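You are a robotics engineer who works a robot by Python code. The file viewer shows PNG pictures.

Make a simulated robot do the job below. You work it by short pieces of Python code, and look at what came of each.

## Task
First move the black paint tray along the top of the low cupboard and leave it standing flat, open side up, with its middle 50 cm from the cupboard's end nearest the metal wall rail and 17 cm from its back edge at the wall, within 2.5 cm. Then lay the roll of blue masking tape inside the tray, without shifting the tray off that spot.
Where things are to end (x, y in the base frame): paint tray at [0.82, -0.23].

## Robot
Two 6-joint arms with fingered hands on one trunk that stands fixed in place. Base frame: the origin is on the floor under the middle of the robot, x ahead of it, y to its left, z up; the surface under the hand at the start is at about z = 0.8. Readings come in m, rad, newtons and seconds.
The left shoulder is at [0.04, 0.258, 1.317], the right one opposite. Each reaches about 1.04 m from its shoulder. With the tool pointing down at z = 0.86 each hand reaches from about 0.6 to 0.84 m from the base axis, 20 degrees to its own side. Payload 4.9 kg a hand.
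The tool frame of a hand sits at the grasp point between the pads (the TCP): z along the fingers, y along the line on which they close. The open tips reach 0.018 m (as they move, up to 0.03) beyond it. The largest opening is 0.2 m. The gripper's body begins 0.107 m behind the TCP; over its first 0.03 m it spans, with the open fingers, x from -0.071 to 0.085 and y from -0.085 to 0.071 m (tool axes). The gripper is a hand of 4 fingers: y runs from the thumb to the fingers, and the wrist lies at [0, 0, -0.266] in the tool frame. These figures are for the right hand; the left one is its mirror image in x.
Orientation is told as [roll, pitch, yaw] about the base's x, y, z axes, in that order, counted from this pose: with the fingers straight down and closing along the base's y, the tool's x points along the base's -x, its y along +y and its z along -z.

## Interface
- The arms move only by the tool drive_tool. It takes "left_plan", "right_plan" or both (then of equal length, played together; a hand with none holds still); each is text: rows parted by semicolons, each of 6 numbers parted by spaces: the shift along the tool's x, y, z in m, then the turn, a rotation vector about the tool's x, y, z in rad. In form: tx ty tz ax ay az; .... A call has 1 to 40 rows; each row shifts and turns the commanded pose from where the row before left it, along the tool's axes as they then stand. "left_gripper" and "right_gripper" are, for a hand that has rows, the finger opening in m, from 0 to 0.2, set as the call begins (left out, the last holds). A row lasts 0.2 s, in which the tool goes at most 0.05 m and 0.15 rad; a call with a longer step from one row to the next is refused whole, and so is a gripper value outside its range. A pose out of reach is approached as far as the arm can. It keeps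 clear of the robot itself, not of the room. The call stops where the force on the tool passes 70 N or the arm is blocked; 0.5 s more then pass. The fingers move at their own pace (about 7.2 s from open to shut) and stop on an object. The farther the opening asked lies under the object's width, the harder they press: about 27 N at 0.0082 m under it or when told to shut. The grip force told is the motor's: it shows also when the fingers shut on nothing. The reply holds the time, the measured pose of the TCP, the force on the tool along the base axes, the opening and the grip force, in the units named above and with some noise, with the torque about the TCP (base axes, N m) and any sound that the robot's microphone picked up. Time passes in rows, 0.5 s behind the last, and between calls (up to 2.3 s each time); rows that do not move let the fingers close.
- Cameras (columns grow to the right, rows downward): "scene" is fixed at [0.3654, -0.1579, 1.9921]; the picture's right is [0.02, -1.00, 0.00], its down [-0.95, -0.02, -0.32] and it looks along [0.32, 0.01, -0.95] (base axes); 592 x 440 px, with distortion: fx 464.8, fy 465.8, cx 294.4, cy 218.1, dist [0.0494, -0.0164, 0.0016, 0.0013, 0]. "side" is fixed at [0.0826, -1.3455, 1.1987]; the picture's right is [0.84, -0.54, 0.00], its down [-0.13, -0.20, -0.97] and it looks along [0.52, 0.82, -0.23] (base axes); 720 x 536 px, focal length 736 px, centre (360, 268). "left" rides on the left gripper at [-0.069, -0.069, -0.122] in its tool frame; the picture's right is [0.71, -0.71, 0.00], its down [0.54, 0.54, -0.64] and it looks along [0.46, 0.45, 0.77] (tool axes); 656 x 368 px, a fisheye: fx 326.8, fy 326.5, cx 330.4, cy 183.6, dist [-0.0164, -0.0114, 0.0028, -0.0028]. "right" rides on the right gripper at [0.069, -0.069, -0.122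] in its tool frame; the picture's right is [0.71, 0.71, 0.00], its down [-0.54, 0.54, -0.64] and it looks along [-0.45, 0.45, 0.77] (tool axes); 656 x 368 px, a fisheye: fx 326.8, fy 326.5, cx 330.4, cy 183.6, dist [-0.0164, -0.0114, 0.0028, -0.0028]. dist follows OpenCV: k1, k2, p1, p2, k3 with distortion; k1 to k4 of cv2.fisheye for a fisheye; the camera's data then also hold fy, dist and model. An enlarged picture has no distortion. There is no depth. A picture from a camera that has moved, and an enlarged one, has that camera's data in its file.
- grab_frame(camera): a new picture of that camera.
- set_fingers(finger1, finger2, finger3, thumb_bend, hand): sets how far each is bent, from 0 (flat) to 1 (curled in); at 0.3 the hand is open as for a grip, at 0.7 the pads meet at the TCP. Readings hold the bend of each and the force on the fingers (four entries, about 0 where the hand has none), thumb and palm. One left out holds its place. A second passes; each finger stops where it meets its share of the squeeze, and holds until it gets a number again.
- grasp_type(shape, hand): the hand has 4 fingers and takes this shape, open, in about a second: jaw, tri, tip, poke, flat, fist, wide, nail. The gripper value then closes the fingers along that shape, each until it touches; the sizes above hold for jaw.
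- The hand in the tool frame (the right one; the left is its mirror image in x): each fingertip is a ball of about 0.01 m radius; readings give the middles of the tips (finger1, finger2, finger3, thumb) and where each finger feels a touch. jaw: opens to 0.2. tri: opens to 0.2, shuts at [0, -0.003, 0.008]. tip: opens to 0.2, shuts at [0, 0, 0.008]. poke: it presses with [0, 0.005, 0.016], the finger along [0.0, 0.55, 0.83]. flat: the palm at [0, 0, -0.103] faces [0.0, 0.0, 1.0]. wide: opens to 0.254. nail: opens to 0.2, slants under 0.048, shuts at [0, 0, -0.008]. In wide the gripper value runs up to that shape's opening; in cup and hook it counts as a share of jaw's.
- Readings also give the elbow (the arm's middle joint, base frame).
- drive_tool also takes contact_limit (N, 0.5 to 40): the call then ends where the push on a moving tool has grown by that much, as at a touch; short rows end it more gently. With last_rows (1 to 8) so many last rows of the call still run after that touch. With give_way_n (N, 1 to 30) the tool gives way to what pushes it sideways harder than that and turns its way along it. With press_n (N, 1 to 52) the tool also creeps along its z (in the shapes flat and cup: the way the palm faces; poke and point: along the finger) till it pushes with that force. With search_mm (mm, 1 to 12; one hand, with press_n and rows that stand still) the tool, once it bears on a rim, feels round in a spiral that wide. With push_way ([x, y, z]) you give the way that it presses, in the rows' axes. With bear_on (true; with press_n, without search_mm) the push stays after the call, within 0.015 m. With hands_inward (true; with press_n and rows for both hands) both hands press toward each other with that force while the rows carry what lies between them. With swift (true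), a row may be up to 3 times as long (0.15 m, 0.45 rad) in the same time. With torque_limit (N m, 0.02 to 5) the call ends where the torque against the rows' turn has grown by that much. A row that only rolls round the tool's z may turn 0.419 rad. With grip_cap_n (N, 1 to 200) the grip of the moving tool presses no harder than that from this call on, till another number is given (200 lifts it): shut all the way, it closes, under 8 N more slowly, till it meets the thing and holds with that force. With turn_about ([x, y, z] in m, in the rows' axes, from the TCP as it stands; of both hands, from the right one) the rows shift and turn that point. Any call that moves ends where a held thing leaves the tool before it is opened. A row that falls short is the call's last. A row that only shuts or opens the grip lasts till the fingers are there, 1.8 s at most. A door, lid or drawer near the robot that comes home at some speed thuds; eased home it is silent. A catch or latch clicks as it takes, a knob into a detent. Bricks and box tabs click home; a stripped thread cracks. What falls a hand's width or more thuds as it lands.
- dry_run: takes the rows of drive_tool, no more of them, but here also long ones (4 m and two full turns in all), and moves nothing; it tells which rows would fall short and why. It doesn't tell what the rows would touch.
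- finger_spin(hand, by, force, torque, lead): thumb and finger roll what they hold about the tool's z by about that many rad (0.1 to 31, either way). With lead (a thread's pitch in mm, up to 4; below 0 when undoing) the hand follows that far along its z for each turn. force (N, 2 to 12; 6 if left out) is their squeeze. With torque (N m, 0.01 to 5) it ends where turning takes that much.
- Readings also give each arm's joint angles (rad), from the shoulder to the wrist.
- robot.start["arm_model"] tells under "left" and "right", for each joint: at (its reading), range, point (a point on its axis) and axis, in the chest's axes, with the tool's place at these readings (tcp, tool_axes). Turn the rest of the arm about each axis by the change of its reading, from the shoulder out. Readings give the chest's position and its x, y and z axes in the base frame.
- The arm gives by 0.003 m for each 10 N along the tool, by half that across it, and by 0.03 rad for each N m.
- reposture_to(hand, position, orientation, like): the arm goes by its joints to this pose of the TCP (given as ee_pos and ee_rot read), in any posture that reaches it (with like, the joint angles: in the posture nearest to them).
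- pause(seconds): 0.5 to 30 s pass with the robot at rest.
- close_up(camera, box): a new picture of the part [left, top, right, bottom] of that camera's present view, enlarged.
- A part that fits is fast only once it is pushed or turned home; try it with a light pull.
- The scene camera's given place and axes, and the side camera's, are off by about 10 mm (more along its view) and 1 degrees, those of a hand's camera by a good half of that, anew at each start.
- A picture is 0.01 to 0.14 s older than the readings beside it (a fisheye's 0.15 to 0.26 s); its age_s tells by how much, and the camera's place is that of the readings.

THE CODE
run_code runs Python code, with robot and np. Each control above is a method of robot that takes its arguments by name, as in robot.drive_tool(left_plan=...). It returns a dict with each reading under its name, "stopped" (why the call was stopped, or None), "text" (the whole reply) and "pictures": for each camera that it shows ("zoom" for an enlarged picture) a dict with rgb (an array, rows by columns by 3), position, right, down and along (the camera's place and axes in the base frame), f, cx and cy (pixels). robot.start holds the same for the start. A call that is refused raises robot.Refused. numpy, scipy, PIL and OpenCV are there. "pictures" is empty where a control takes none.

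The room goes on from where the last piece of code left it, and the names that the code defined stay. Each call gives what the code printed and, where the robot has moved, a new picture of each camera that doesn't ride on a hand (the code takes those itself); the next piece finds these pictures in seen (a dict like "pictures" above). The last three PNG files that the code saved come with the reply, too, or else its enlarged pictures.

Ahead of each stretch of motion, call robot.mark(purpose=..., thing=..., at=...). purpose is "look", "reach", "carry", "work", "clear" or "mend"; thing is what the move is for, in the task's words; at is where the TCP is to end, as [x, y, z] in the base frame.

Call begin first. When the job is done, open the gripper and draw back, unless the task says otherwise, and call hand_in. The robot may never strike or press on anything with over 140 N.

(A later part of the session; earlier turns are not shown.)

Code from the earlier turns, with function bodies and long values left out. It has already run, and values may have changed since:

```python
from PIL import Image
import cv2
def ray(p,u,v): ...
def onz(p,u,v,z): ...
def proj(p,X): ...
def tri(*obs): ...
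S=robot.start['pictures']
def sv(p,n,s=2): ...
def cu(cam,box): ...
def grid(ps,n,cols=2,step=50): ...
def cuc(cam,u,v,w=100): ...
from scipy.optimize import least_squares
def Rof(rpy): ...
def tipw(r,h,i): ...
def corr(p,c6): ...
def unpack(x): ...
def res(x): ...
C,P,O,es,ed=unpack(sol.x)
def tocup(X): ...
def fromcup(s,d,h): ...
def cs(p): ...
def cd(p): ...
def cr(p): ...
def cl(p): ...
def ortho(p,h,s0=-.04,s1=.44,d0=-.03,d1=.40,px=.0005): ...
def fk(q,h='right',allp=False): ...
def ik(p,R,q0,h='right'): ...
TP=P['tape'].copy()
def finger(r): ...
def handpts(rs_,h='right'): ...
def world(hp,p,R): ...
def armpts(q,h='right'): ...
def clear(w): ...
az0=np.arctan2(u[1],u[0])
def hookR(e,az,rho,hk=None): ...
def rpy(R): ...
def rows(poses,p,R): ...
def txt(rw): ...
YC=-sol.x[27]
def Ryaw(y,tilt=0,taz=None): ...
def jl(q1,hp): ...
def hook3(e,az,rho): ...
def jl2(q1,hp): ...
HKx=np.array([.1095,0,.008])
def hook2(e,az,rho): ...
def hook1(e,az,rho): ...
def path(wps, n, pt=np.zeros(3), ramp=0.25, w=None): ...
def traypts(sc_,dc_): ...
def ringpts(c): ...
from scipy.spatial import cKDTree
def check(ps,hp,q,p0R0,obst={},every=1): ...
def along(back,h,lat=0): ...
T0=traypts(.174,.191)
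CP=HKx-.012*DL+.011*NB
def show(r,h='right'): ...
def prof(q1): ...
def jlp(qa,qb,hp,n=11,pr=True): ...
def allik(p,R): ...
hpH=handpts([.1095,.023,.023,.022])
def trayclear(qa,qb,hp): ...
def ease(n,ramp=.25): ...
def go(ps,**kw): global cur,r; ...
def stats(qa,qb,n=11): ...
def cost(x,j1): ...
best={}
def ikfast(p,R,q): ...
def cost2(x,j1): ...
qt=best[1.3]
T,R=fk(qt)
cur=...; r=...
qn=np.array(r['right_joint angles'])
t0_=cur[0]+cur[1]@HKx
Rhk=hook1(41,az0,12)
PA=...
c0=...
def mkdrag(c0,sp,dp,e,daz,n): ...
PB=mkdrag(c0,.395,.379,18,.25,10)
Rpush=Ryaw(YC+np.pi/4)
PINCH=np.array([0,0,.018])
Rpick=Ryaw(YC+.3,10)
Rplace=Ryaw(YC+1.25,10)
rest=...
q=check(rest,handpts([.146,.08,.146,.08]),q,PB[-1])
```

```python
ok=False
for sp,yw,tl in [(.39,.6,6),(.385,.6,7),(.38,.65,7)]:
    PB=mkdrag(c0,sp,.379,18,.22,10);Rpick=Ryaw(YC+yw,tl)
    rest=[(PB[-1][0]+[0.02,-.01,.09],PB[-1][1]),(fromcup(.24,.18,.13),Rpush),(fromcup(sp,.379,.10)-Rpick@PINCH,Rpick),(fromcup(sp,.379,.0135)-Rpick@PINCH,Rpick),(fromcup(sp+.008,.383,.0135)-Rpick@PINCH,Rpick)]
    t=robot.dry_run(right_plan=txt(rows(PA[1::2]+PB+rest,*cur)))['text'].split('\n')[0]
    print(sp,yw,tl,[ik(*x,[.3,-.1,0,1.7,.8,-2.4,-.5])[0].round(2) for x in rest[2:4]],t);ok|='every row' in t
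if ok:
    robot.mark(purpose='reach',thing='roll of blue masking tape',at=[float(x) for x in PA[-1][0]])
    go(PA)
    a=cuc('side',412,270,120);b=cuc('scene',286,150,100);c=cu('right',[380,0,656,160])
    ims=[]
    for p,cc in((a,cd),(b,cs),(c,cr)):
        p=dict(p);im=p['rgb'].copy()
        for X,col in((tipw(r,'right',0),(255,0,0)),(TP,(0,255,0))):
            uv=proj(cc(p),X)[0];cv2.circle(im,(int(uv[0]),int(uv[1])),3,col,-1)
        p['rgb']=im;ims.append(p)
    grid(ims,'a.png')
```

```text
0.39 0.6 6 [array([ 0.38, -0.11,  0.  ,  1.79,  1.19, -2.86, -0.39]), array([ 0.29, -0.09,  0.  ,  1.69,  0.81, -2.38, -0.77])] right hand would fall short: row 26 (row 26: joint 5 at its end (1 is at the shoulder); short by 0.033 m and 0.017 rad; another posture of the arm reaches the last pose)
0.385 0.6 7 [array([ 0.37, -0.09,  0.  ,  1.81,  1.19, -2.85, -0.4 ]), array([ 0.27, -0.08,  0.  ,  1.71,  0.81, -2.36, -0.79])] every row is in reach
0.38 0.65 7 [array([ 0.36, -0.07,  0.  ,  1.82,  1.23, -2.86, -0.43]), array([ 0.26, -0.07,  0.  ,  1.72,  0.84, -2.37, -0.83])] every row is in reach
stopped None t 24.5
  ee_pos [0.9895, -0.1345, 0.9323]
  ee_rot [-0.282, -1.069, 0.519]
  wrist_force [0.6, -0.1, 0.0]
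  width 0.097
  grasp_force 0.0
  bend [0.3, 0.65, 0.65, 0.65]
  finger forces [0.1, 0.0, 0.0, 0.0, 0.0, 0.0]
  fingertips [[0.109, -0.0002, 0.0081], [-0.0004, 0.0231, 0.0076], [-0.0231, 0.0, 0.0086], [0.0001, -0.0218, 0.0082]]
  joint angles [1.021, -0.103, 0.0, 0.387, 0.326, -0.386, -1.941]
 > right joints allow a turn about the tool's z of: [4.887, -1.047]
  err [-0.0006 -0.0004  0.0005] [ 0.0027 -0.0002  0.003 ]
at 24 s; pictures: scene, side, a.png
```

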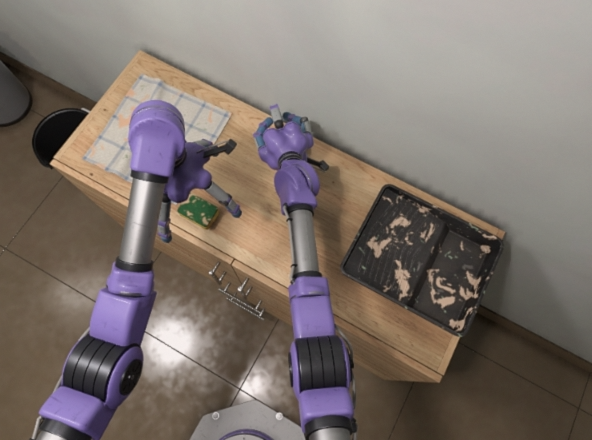

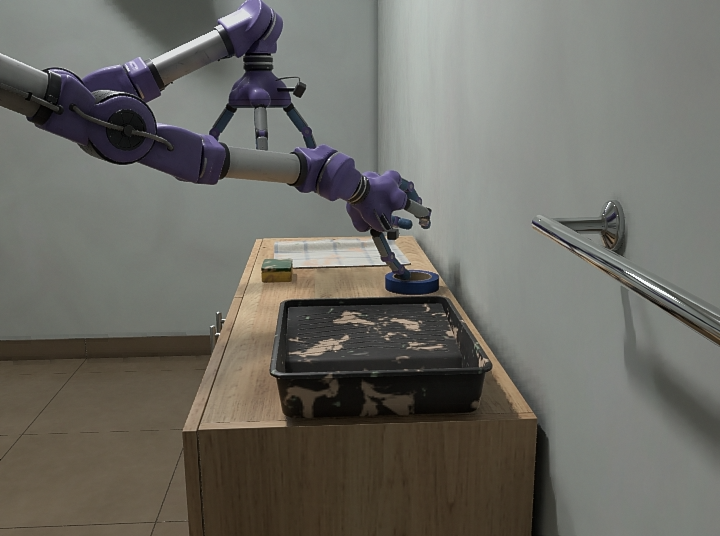

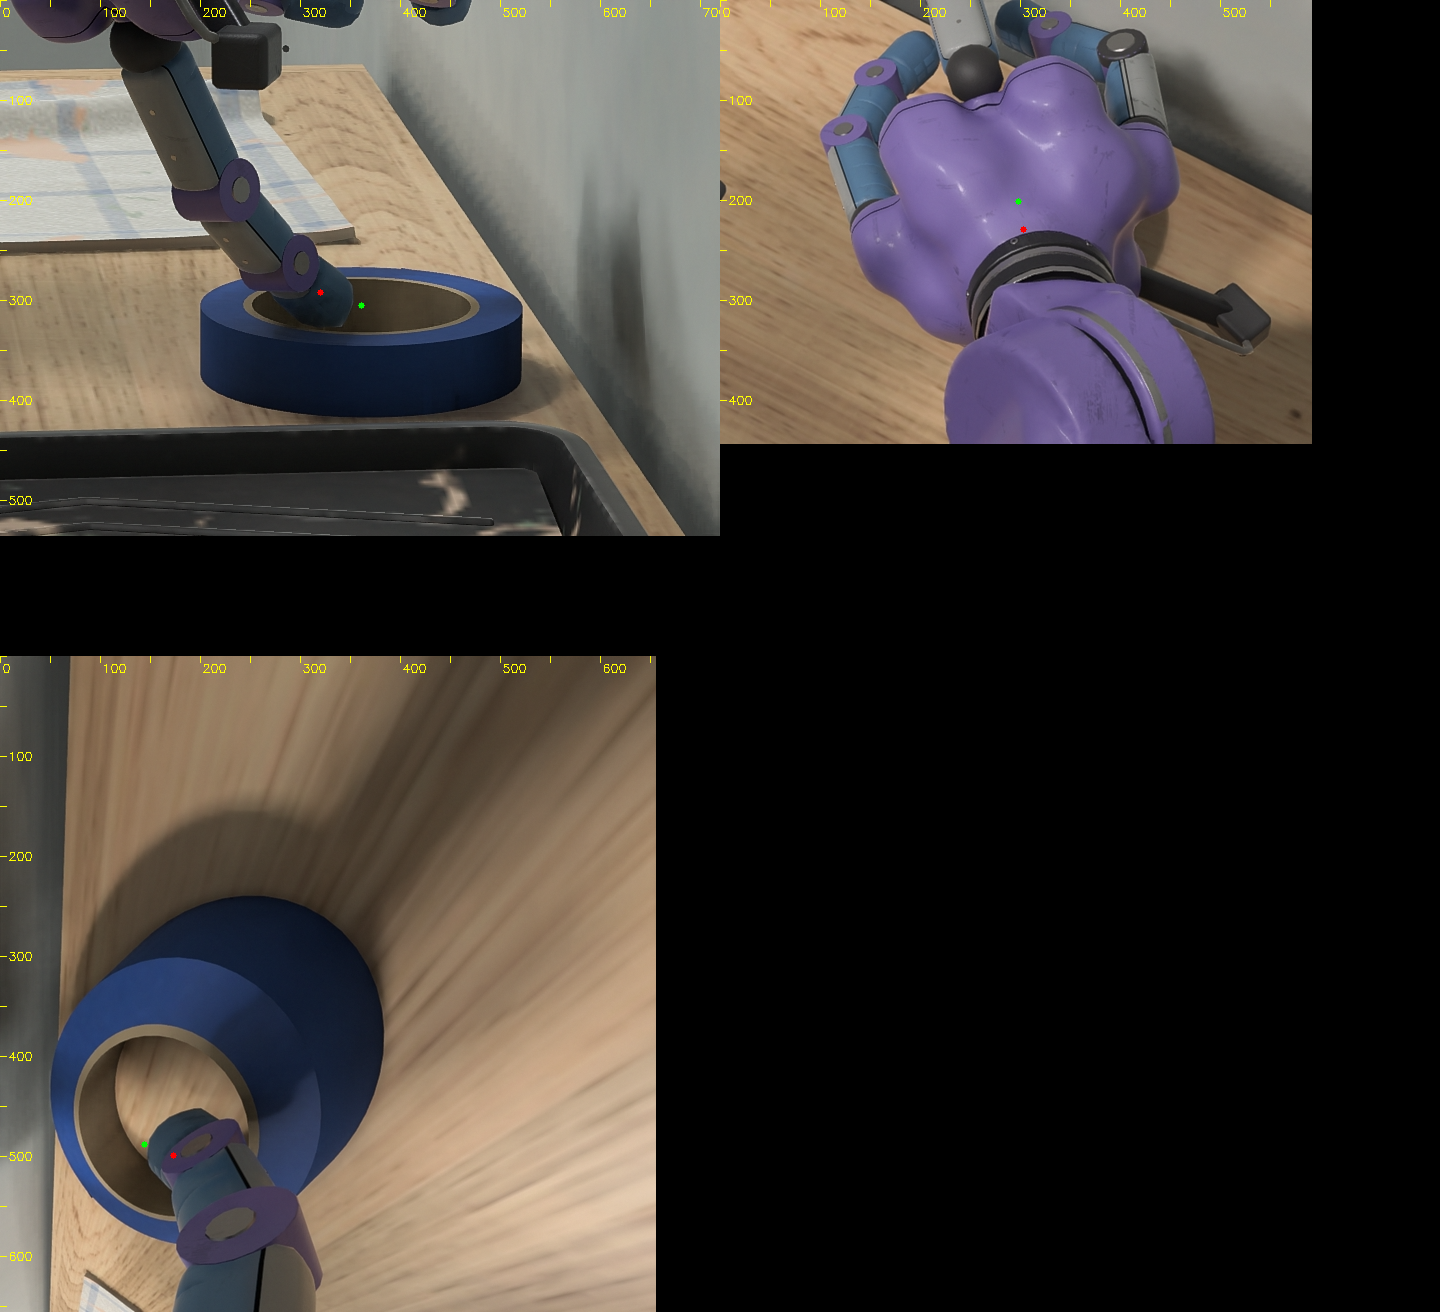

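```python
c0=cur[0]+cur[1]@CP
park=fromcup(.386,.378,.025);dv=park-TP;dv[2]=0;dv/=np.linalg.norm(dv);nv=np.array([dv[1],-dv[0],0]);print(nv@es)
end=park+dv*.038
for it in range(3):
    a0=c0.copy();a0[2]=.8002+.0245;a0+=dv*.002
    PB=path([(c0,Rhk),(a0,Rhk),((TP+park)/2+dv*.038+nv*.015-[0,0,.0003],hook1(27,az0+.1,5)),(end,hook1(18,az0+.22,0))],32,CP,w=[3,1,1])
    c=TP[:2].copy();mc=9;low=cKDTree(T0[T0[:,2]<.83][:,:2]);prev=c0[:2]
    for p,R in PB:
        cp=(p+R@CP)[:2]
        for t in np.linspace(0,1,6)[1:]:
            x=prev+(cp-prev)*t;v=x-c;n=np.linalg.norm(v)
            if n>.038: c+=v*(1-.038/n)
        prev=cp;mc=min(mc,low.query(c)[0]-.056)
    print(tocup(np.r_[c,.825]),'ring-tray',mc);end[:2]+=park[:2]-c
qn=np.array(r['right_joint angles']);check(PB,hpH,qn,cur,{'tray':T0},4)
t=robot.dry_run(right_plan=txt(rows(PB,*cur)))['text'];print(t)
if 'every row' in t:
    robot.mark(purpose='work',thing='roll of blue masking tape',at=[float(x) for x in PB[-1][0]])
    go(PB)
    uv=proj(cd(S['side']),park)[0];a=cuc('side',uv[0]+10,uv[1],140);uv=proj(cs(S['scene']),park)[0];b=cuc('scene',*uv,120);c=cu('right',[380,0,656,160])
    grid([a,b,c],'a.png')
```

```text
0.7749829740480043
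[0.3896 0.3813 0.0248] ring-tray 0.03022139934200959
[0.3869 0.3789 0.0248] ring-tray 0.02665417632004654
[0.3862 0.3782 0.0248] ring-tray 0.02572022805839099
rows 32 max step 0.018 0.027
0 [ 1.02 -0.1   0.    0.39  0.31 -0.38 -1.93] 0.0 wall,left [0.032, 0.065] low 0.021 {'tray': 0.156}
4 [ 0.96 -0.1   0.    0.48  0.3  -0.43 -1.9 ] 0.0 wall,left [0.038, 0.063] low 0.016 {'tray': 0.15}
8 [ 0.76 -0.11  0.    0.86  0.31 -0.71 -1.75] 0.0 wall,left [0.073, 0.058] low 0.015 {'tray': 0.13}
12 [ 0.58 -0.11  0.    1.2   0.38 -1.02 -1.63] 0.0 wall,left [0.128, 0.069] low 0.013 {'tray': 0.101}
16 [ 0.44 -0.11  0.    1.44  0.44 -1.25 -1.54] 0.0 wall,left [0.18, 0.071] low 0.012 {'tray': 0.078}
20 [ 0.33 -0.1   0.    1.62  0.52 -1.41 -1.48] 0.0 wall,left [0.223, 0.086] low 0.011 {'tray': 0.065}
24 [ 0.22 -0.06  0.    1.79  0.61 -1.55 -1.42] 0.0 wall,left [0.264, 0.123] low 0.01 {'tray': 0.056}
28 [ 0.12 -0.    0.    1.92  0.7  -1.64 -1.38] 0.0 wall,left [0.296, 0.15] low 0.01 {'tray': 0.057}
31 [ 0.1   0.02  0.    1.95  0.72 -1.65 -1.36] 0.0 wall,left [0.304, 0.157] low 0.01 {'tray': 0.057}
every row is in reach
right fingertips at the last pose, as now bent (base frame): [[0.564, -0.233, 0.821], [0.636, -0.184, 0.891], [0.66, -0.2, 0.906], [0.65, -0.227, 0.891]]
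stopped None t 31.1
  ee_pos [0.6379, -0.2086, 0.8975]
  ee_rot [0.001, -0.697, 0.332]
  wrist_force [0.3, 1.1, 0.7]
  width 0.0963
  grasp_force 0.0
  bend [0.3, 0.65, 0.65, 0.65]
  finger forces [0.2, 0.0, 0.0, 0.0, 0.0, 0.0]
  fingertips [[0.109, -0.0002, 0.0081], [-0.0004, 0.0231, 0.0076], [-0.0231, 0.0, 0.0086], [0.0001, -0.0218, 0.0082]]
  joint angles [0.096, 0.021, 0.0, 1.95, 0.73, -1.651, -1.365]
 > right_touch: [[0.1171, 0.0011, -0.0036], -, -, -]
 > right joints allow a turn about the tool's z of: [4.363, -1.571]
  err [-0.0004 -0.0009  0.0004] [ 0.0016 -0.0023  0.0043]
at 31 s; pictures: scene, side, a.png
```

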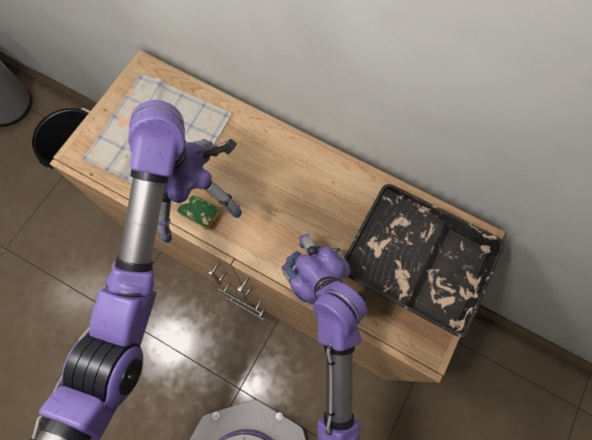

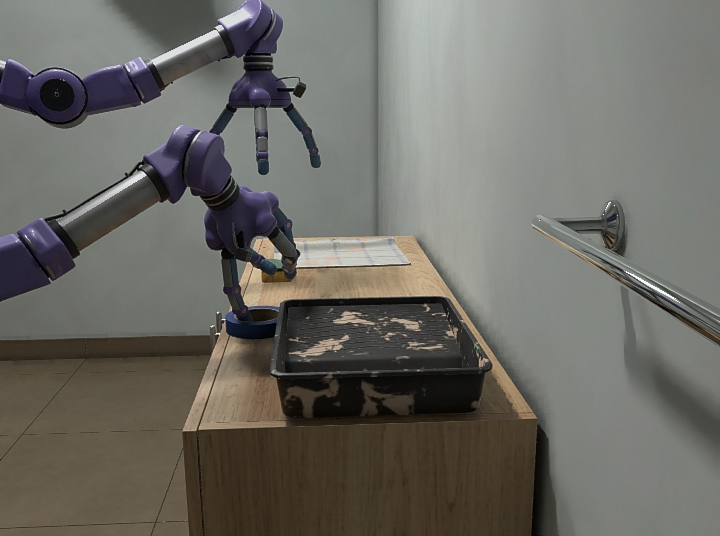

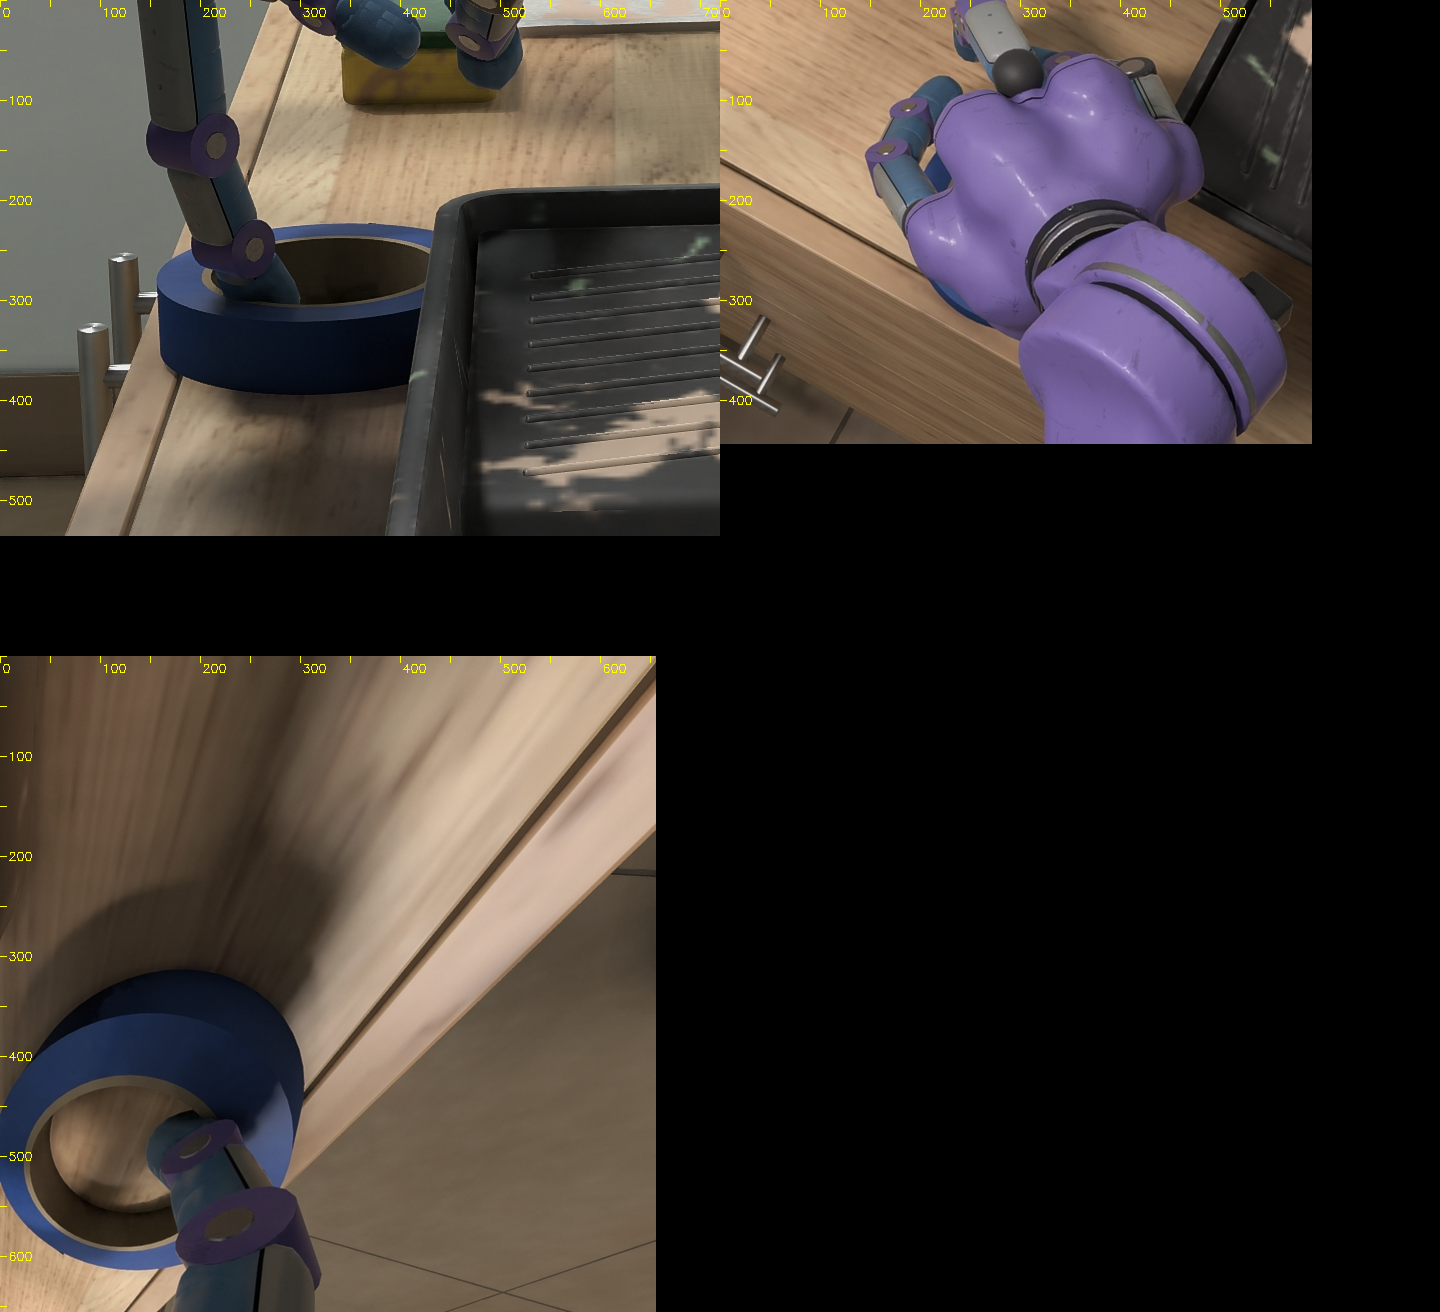

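```python
def fitring(obs,c0_,h=.025):
    def f(x): return [np.linalg.norm(onz(p,uu,vv,.8002+h)[:2]-x)-rad for p,uu,vv,rad in obs]
    s=least_squares(f,c0_[:2]);return np.r_[s.x,.8002+h],s.fun
cc,rs_=fitring([(cd(a),157,279,.056),(cd(a),320,321,.056),(cd(a),330,223,.056),(cd(a),400,315,.056),(cd(a),200,307,.056)],park);print(tocup(cc),rs_)
OPN=.15;rp=OPN/2+.01;hpP=handpts([rp]*4);fp=finger(rp);print(fp)
Rpush=Ryaw(YC+np.pi/4)
lead=(rp)*np.sqrt(.5)+.012
hT=.044+fp[3,1]
p_end=fromcup(.004-lead-.02,.192,hT)
PC=path([cur,(cur[0]+[0.002,0,.04],cur[1]),(fromcup(.37,.29,.165),Ryaw(.31,32)),(fromcup(.12,.23,.145),Ryaw(YC+np.pi/4,10)),(fromcup(.004-lead-.012,.193,.112),Rpush),(p_end,Rpush)],30,w=[2,1,1,1,2])
qn=np.array(r['right_joint angles'])
check(PC[:12],handpts([.1095,.04,.04,.04]),qn,cur,{'tray':T0,'ring':ringpts(cc)},1)
check(PC,hpP,qn,cur,{'tray':T0,'ring':ringpts(cc)},2)
print(robot.dry_run(right_plan=txt(rows(PC,*cur)))['text'])
```

```text
[0.387  0.3713 0.025 ] [ 0.0017 -0.0002  0.0006  0.0017 -0.0013]
[[ 0.057  -0.108 ]
 [ 0.0816 -0.0516]
 [ 0.0868 -0.01  ]
 [ 0.085   0.0162]]
rows 12 max step 0.036 0.063
0 [ 0.1   0.02  0.    1.95  0.73 -1.66 -1.36] 0.0 wall,left [0.291, 0.151] low 0.012 {'tray': 0.051, 'ring': -0.003}
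1 [ 0.1   0.02  0.    1.96  0.73 -1.68 -1.35] 0.0 wall,left [0.291, 0.149] low 0.017 {'tray': 0.054, 'ring': -0.0}
2 [ 0.11  0.02  0.    1.97  0.74 -1.7  -1.33] 0.0 wall,left [0.291, 0.146] low 0.025 {'tray': 0.059, 'ring': 0.004}
3 [ 0.13  0.02  0.    1.98  0.76 -1.73 -1.31] 0.0 wall,left [0.291, 0.142] low 0.035 {'tray': 0.056, 'ring': 0.013}
4 [ 0.14  0.02  0.    1.99  0.77 -1.77 -1.29] 0.0 wall,left [0.29, 0.138] low 0.046 {'tray': 0.055, 'ring': 0.023}
5 [ 0.17  0.04  0.    2.    0.82 -1.83 -1.25] 0.0 wall,left [0.285, 0.141] low 0.059 {'tray': 0.05, 'ring': 0.035}
6 [ 0.24  0.14  0.    1.96  0.94 -1.93 -1.15] 0.0 wall,left [0.265, 0.154] low 0.076 {'tray': 0.036, 'ring': 0.051}
7 [ 0.3   0.24  0.    1.91  1.07 -2.02 -1.07] 0.0 wall,left [0.245, 0.177] low 0.089 {'tray': 0.031, 'ring': 0.067}
8 [ 0.33  0.31  0.    1.88  1.16 -2.07 -1.03] 0.0 wall,left [0.232, 0.201] low 0.093 {'tray': 0.031, 'ring': 0.084}
9 [ 0.35  0.39  0.    1.84  1.24 -2.11 -1.  ] 0.0 wall,left [0.222, 0.227] low 0.096 {'tray': 0.032, 'ring': 0.105}
10 [ 0.36  0.46  0.    1.81  1.32 -2.14 -0.98] 0.0 wall,left [0.214, 0.255] low 0.099 {'tray': 0.035, 'ring': 0.119}
11 [ 0.36  0.52  0.    1.78  1.4  -2.17 -0.96] 0.0 wall,left [0.208, 0.283] low 0.102 {'tray': 0.037, 'ring': 0.128}
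rows 30 max step 0.038 0.063
0 [ 0.1   0.02  0.    1.95  0.73 -1.66 -1.36] 0.0 wall,left [0.259, 0.138] low 0.021 {'tray': 0.032, 'ring': 0.018}
2 [ 0.11  0.02  0.    1.97  0.74 -1.7  -1.33] 0.0 wall,left [0.258, 0.133] low 0.034 {'tray': 0.04, 'ring': 0.028}
4 [ 0.14  0.02  0.    1.99  0.77 -1.77 -1.29] 0.0 wall,left [0.257, 0.125] low 0.055 {'tray': 0.052, 'ring': 0.043}
6 [ 0.24  0.14  0.    1.96  0.94 -1.93 -1.15] 0.0 wall,left [0.233, 0.138] low 0.084 {'tray': 0.031, 'ring': 0.059}
8 [ 0.33  0.31  0.    1.88  1.16 -2.07 -1.03] 0.0 wall,left [0.201, 0.181] low 0.098 {'tray': 0.034, 'ring': 0.083}
10 [ 0.36  0.46  0.    1.81  1.32 -2.14 -0.98] 0.0 wall,left [0.184, 0.234] low 0.102 {'tray': 0.039, 'ring': 0.111}
12 [ 0.36  0.59  0.    1.75  1.46 -2.19 -0.96] 0.0 wall,left [0.174, 0.292] low 0.104 {'tray': 0.044, 'ring': 0.118}
14 [ 0.36  0.71  0.    1.67  1.57 -2.21 -0.98] 0.0 wall,left [0.166, 0.352] low 0.104 {'tray': 0.048, 'ring': 0.146}
16 [ 0.35  0.81  0.    1.59  1.64 -2.21 -1.04] 0.0 wall,left [0.156, 0.411] low 0.103 {'tray': 0.052, 'ring': 0.189}
18 [ 0.35  0.9   0.    1.46  1.68 -2.2  -1.15] 0.0 wall,left [0.143, 0.48] low 0.102 {'tray': 0.042, 'ring': 0.248}
20 [ 0.38  0.96  0.    1.31  1.68 -2.19 -1.3 ] 0.0 wall,left [0.129, 0.551] low 0.099 {'tray': 0.043, 'ring': 0.314}
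22 [ 0.41  0.97  0.    1.18  1.63 -2.16 -1.42] 0.0 wall,left [0.121, 0.6] low 0.09 {'tray': 0.031, 'ring': 0.358}
24 [ 0.41  0.96  0.    1.13  1.59 -2.11 -1.48] 0.0 wall,left [0.119, 0.613] low 0.073 {'tray': 0.025, 'ring': 0.365}
26 [ 0.4   0.94  0.    1.09  1.53 -2.05 -1.54] 0.0 wall,left [0.119, 0.613] low 0.049 {'tray': 0.02, 'ring': 0.366}
28 [ 0.4   0.92  0.    1.07  1.5  -2.02 -1.57] 0.0 wall,left [0.119, 0.609] low 0.035 {'tray': 0.021, 'ring': 0.365}
29 [ 0.4   0.92  0.    1.07  1.49 -2.01 -1.58] 0.0 wall,left [0.119, 0.609] low 0.033 {'tray': 0.02, 'ring': 0.365}
every row is in reach
right fingertips at the last pose, as now bent (base frame): [[0.411, -0.76, 0.852], [0.51, -0.708, 0.852], [0.538, -0.724, 0.852], [0.522, -0.751, 0.852]]
at 31 s; pictures: scene, side
```

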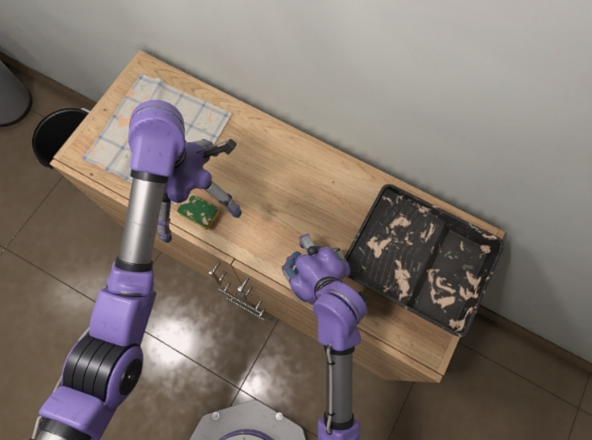

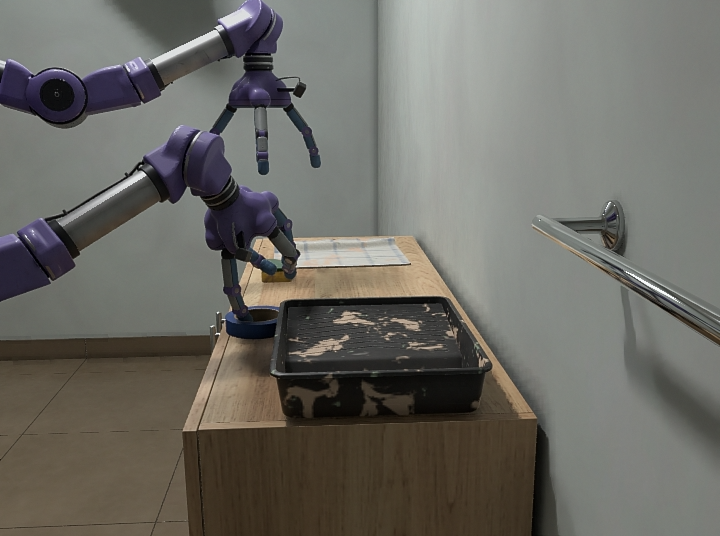

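```python
p1=cur[0]+ed*.006-es*.002
PU=[(cur[0]+(p1-cur[0])*.4,cur[1]),(p1,cur[1])]+path([(p1,cur[1]),(p1+[.002,0,.035],cur[1]),(p1+[.008,-.008,.06],Ryaw(.32,37))],7,ramp=.35)
robot.mark(purpose='clear',thing='roll of blue masking tape',at=[float(x) for x in PU[-1][0]])
go(PU)
PC=path([cur,(fromcup(.36,.29,.17),Ryaw(.31,30)),(fromcup(.12,.23,.145),Ryaw(YC+np.pi/4,10)),(fromcup(.004-lead-.012,.193,.112),Rpush),(p_end,Rpush)],26,w=[1,1,1,2])
t=robot.dry_run(right_plan=txt(rows(PC,*cur)))['text'];print(t)
if 'every row' in t and r['stopped'] is None:
    robot.mark(purpose='reach',thing='black paint tray',at=[float(x) for x in p_end])
    go(PC,right_gripper=OPN)
    a=cu('side',[200,260,520,500]);b=cu('scene',[290,170,540,360]);grid([a,b],'a.png')
    Image.fromarray(ortho(cs(b),.025,.2,.5,.25,.46,.0004)).save('b.png')
```

```text
stopped None t 33.4
  ee_pos [0.6412, -0.2136, 0.9559]
  ee_rot [0.0, -0.646, 0.32]
  wrist_force [1.2, 0.7, -0.4]
  width 0.0967
  grasp_force 0.0
  bend [0.3, 0.65, 0.65, 0.65]
  finger forces [0.0, 0.0, 0.1, 0.0, 0.0, 0.0]
  fingertips [[0.109, -0.0002, 0.0081], [-0.0004, 0.0231, 0.0076], [-0.0231, 0.0, 0.0086], [0.0001, -0.0218, 0.0082]]
  joint angles [0.206, 0.028, 0.0, 2.0, 0.841, -1.929, -1.192]
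 > right joints allow a turn about the tool's z of: [4.189, -1.745]
  err [ 0.0011  0.0009 -0.0012] [ 0.0001 -0.0002 -0.    ]
every row is in reach
right fingertips at the last pose, as now bent (base frame): [[0.412, -0.76, 0.852], [0.51, -0.708, 0.852], [0.538, -0.724, 0.852], [0.522, -0.751, 0.852]]
stopped None t 39.0
  ee_pos [0.5169, -0.7301, 0.8599]
  ee_rot [-0.002, 0.0, 0.28]
  wrist_force [0.5, -0.4, -0.5]
  width 0.1462
  grasp_force 0.0
  bend [0.4, 0.4, 0.4, 0.41]
  finger forces [0.1, 0.0, 0.1, 0.0, 0.1, 0.0]
  fingertips [[0.0842, 0.0007, 0.0082], [0.0005, 0.0846, 0.0085], [-0.0851, 0.0001, 0.0084], [0.0003, -0.0852, 0.0081]]
  joint angles [0.398, 0.918, 0.0, 1.066, 1.491, -2.009, -1.578]
 > right joints allow a turn about the tool's z of: [4.538, -1.396]
  err [ 0.0004  0.0003 -0.0005] [-0.0019 -0.0006  0.0024]
at 39 s; pictures: scene, side, a.png, b.png
```

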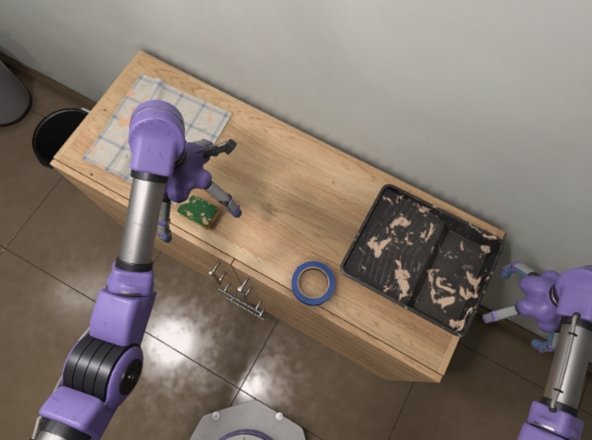

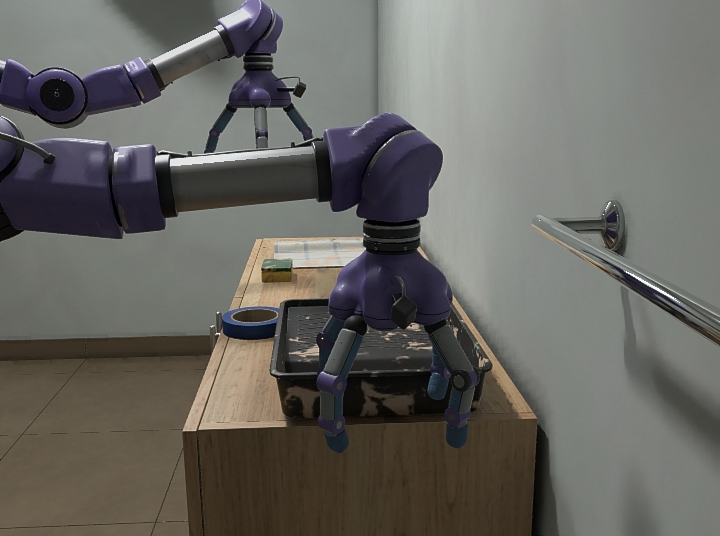

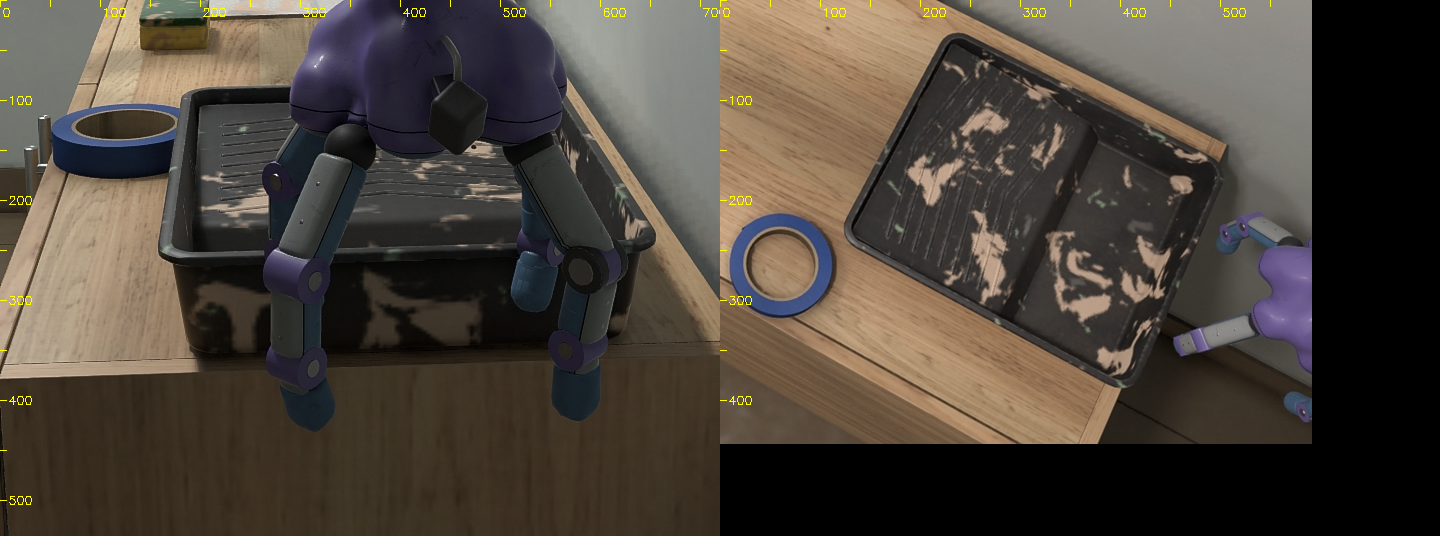

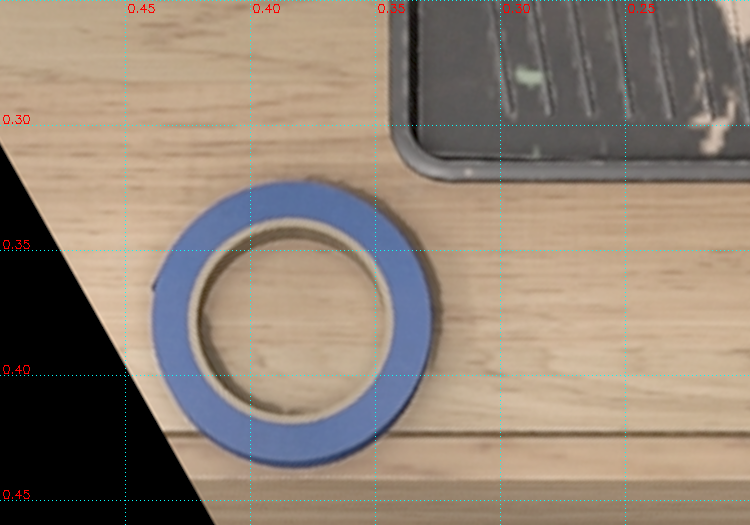

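```python
TAPE=fromcup(.3833,.378,.025)
hT=.054
PD=path([cur,(fromcup(-.072,.1915,hT),Rpush),(fromcup(.04,.181,hT),Rpush),(fromcup(.16,.173,hT),Rpush)],22,w=[1.6,1,1])
t=robot.dry_run(right_plan=txt(rows(PD,*cur)))['text'];print(t)
def trayfit(s0,d0):
    ctr=fromcup(s0,d0,.06);uv=proj(cs(S['scene']),ctr)[0];b=cuc('scene',*uv,250)
    Image.fromarray(ortho(cs(b),.062,s0-.22,s0+.24,-.02,.46)).save('b.png');return b
if 'every row' in t:
    robot.mark(purpose='carry',thing='black paint tray',at=[float(x) for x in fromcup(.2555,.17,hT)])
    go(PD)
    b=trayfit(.40,.173);grid([cu('side',[200,230,500,440])],'a.png',1)
```

```text
every row is in reach
right fingertips at the last pose, as now bent (base frame): [[0.573, -0.546, 0.846], [0.63, -0.441, 0.846], [0.735, -0.499, 0.846], [0.677, -0.604, 0.846]]
stopped None t 43.8
  ee_pos [0.653, -0.5231, 0.8536]
  ee_rot [-0.001, -0.002, 0.28]
  wrist_force [0.1, -0.2, -0.3]
  width 0.1462
  grasp_force 0.0
  bend [0.4, 0.4, 0.4, 0.41]
  finger forces [0.1, 0.2, 0.0, 0.1, 0.0, 0.0]
  fingertips [[0.0842, 0.0007, 0.0082], [0.0005, 0.0846, 0.0085], [-0.0851, 0.0001, 0.0084], [0.0003, -0.0852, 0.0081]]
  joint angles [0.654, 0.463, 0.0, 1.072, 1.15, -2.206, -1.29]
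 > right joints allow a turn about the tool's z of: [4.189, -1.571]
  err [-0.0007 -0.0003 -0.0006] [-0.0004 -0.0022  0.0024]
at 44 s; pictures: scene, side, b.png, a.png
```

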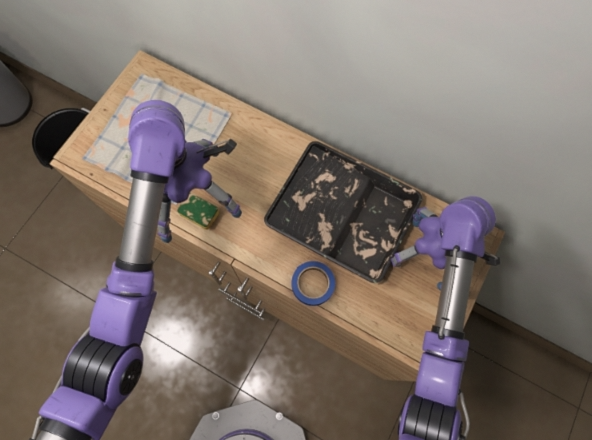

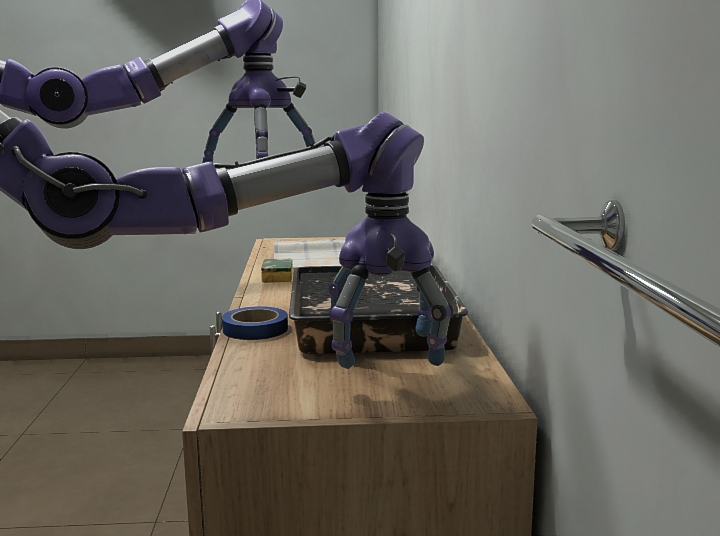

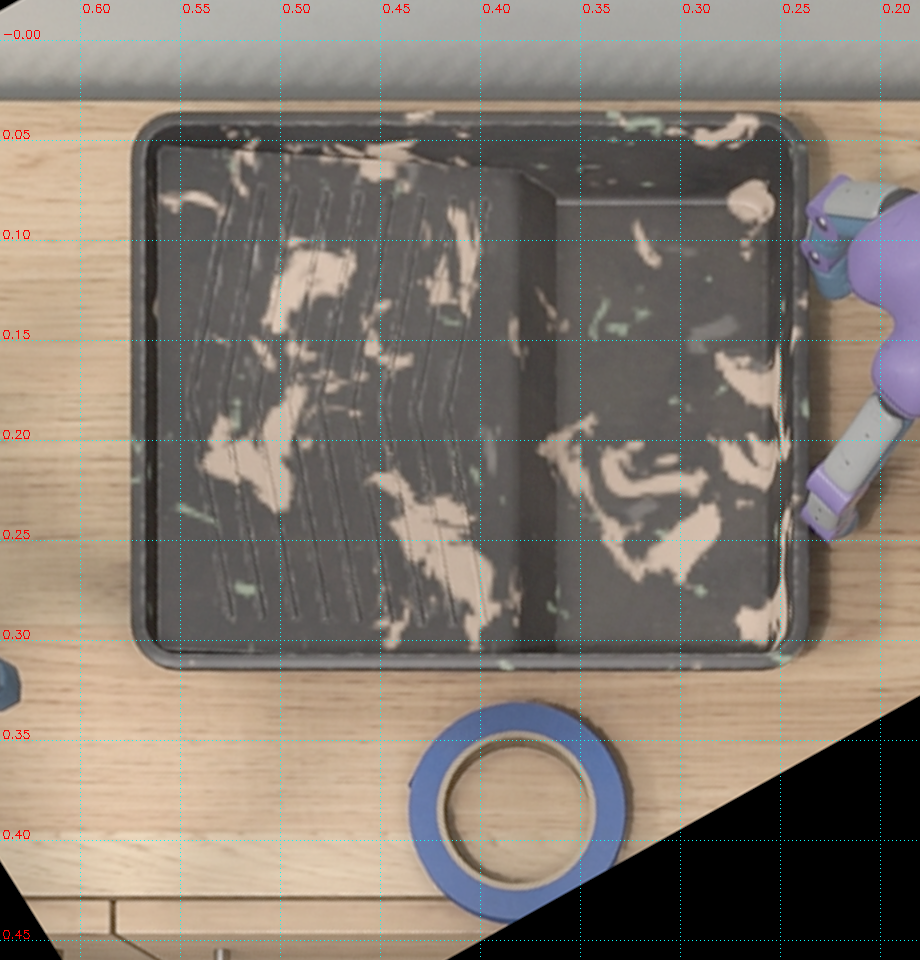

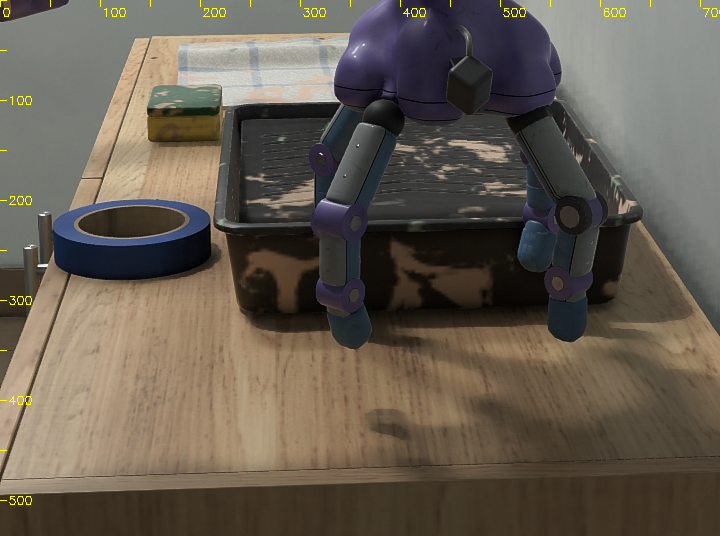

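```python
PE=path([cur,(fromcup(.255,.1665,hT),Rpush)],11,ramp=.35)
go(PE)
b=trayfit(.50,.17)
```

```text
stopped None t 46.4
  ee_pos [0.7056, -0.4429, 0.8552]
  ee_rot [-0.001, -0.002, 0.28]
  wrist_force [-0.5, -0.1, -0.2]
  width 0.1462
  grasp_force 0.0
  bend [0.4, 0.4, 0.4, 0.41]
  finger forces [0.0, 0.3, 0.0, 0.1, 0.1, 0.0]
  fingertips [[0.0842, 0.0007, 0.0082], [0.0005, 0.0846, 0.0085], [-0.0851, 0.0001, 0.0084], [0.0003, -0.0852, 0.0081]]
  joint angles [0.782, 0.295, 0.0, 0.937, 0.962, -2.155, -1.276]
 > right joints allow a turn about the tool's z of: [4.189, -1.571]
  err [-0.      0.0001  0.001 ] [-0.0004 -0.0022  0.0024]
at 46 s; pictures: scene, side, b.png
```

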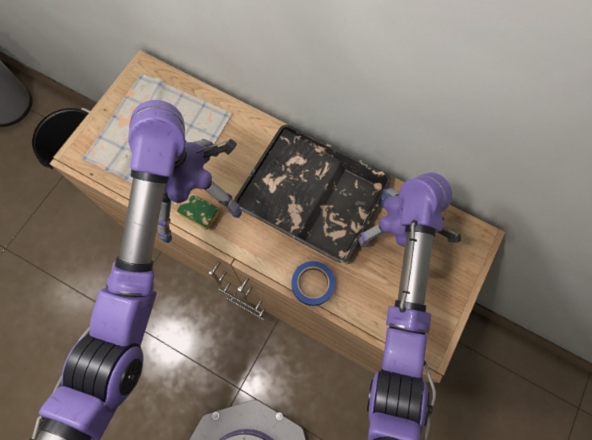

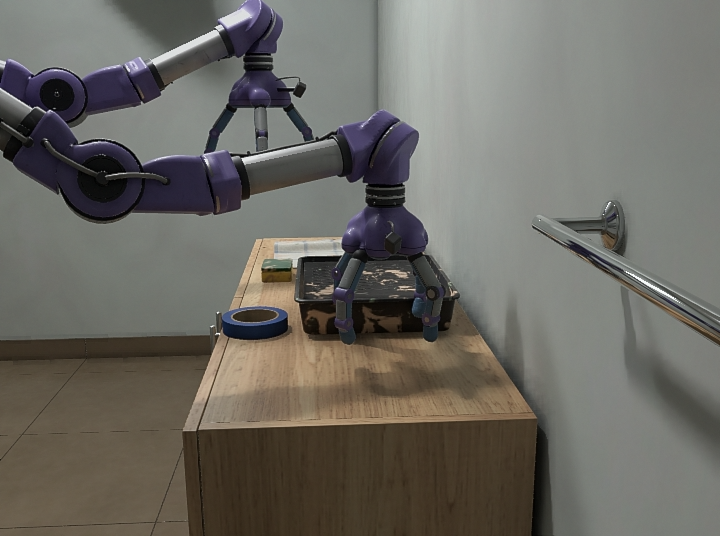

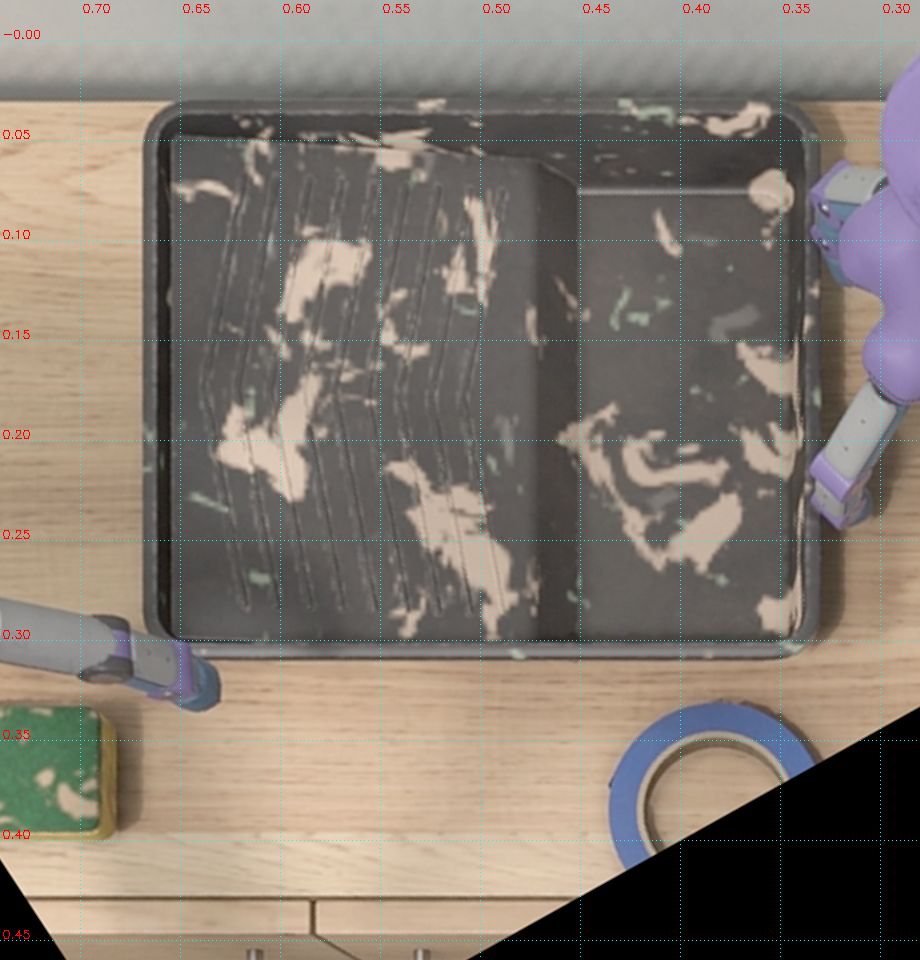

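```python
T1=traypts(.4995,.170)
PF=path([cur,(fromcup(.243,.172,.075),Rpush),(fromcup(.25,.2,.107),Ryaw(.25,3)),(fromcup(.285,.255,.118),Ryaw(.2,7))],11,ramp=.35)
qn=np.array(r['right_joint angles']);check(PF,hpP,qn,cur,{'tray':T1},1)
t=robot.dry_run(right_plan=txt(rows(PF,*cur)))['text'];print(t)
if 'every row' in t:
    robot.mark(purpose='clear',thing='black paint tray',at=[float(x) for x in PF[-1][0]])
    go(PF)
    robot.mark(purpose='reach',thing='roll of blue masking tape',at=[float(x) for x in fromcup(.3833,.378,.022)])
    r=robot.grasp_type(shape='tip',hand='right');show(r)
    uv=proj(cd(S['side']),cur[0]+[0,0,.04])[0];a=cuc('side',*uv,240);grid([a],'a.png',1)
```

```text
rows 11 max step 0.018 0.029
0 [ 0.78  0.3   0.    0.94  0.97 -2.17 -1.27] 0.0 wall,left [0.093, 0.318] low 0.03 {'tray': 0.005}
1 [ 0.77  0.31  0.    0.98  1.01 -2.21 -1.24] 0.0 wall,left [0.095, 0.321] low 0.038 {'tray': 0.011}
2 [ 0.76  0.32  0.    1.03  1.06 -2.27 -1.2 ] 0.0 wall,left [0.099, 0.321] low 0.049 {'tray': 0.016}
3 [ 0.72  0.33  0.    1.12  1.13 -2.34 -1.12] 0.0 wall,left [0.108, 0.313] low 0.062 {'tray': 0.019}
4 [ 0.68  0.34  0.    1.22  1.2  -2.4  -1.04] 0.0 wall,left [0.119, 0.301] low 0.073 {'tray': 0.021}
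5 [ 0.64  0.34  0.    1.3   1.25 -2.43 -0.97] 0.0 wall,left [0.13, 0.29] low 0.077 {'tray': 0.022}
6 [ 0.61  0.34  0.    1.37  1.29 -2.46 -0.91] 0.0 wall,left [0.142, 0.279] low 0.079 {'tray': 0.023}
7 [ 0.57  0.33  0.    1.44  1.31 -2.49 -0.85] 0.0 wall,left [0.155, 0.267] low 0.081 {'tray': 0.025}
8 [ 0.54  0.31  0.    1.49  1.32 -2.51 -0.81] 0.0 wall,left [0.167, 0.255] low 0.081 {'tray': 0.027}
9 [ 0.52  0.3   0.    1.53  1.32 -2.52 -0.78] 0.0 wall,left [0.175, 0.247] low 0.081 {'tray': 0.027}
10 [ 0.52  0.3   0.    1.54  1.32 -2.52 -0.77] 0.0 wall,left [0.178, 0.244] low 0.081 {'tray': 0.027}
every row is in reach
right fingertips at the last pose, as now bent (base frame): [[0.562, -0.39, 0.9], [0.627, -0.29, 0.91], [0.726, -0.357, 0.92], [0.661, -0.457, 0.91]]
stopped None t 48.9
  ee_pos [0.6422, -0.3742, 0.9173]
  ee_rot [-0.003, -0.118, 0.198]
  wrist_force [-0.6, -0.2, 0.3]
  width 0.1462
  grasp_force 0.0
  bend [0.4, 0.4, 0.4, 0.41]
  finger forces [0.0, 0.0, 0.0, 0.1, 0.1, 0.1]
  fingertips [[0.0842, 0.0007, 0.0082], [0.0005, 0.0846, 0.0085], [-0.0851, 0.0001, 0.0084], [0.0003, -0.0852, 0.0081]]
  joint angles [0.52, 0.293, 0.0, 1.538, 1.318, -2.531, -0.761]
 > right joints allow a turn about the tool's z of: [3.665, -2.094]
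  err [-0.0007 -0.0005 -0.0009] [-0.0037  0.0035 -0.0024]
stopped None t 49.8
  ee_pos [0.6425, -0.3744, 0.9173]
  ee_rot [-0.004, -0.116, 0.197]
  wrist_force [-0.4, 0.4, -0.1]
  width 0.1964
  grasp_force 0.0
  bend [0.0, 0.3, 0.0, 0.31]
  finger forces [0.0, 0.0, 0.0, 0.1, 0.0, 0.1]
  fingertips [[0.1419, 0.0002, -0.01], [-0.0006, 0.1098, 0.0082], [-0.144, 0.0002, -0.0116], [0.0001, -0.1089, 0.0081]]
  joint angles [0.522, 0.293, 0.0, 1.534, 1.321, -2.534, -0.759]
at 50 s; pictures: scene, side, a.png
```

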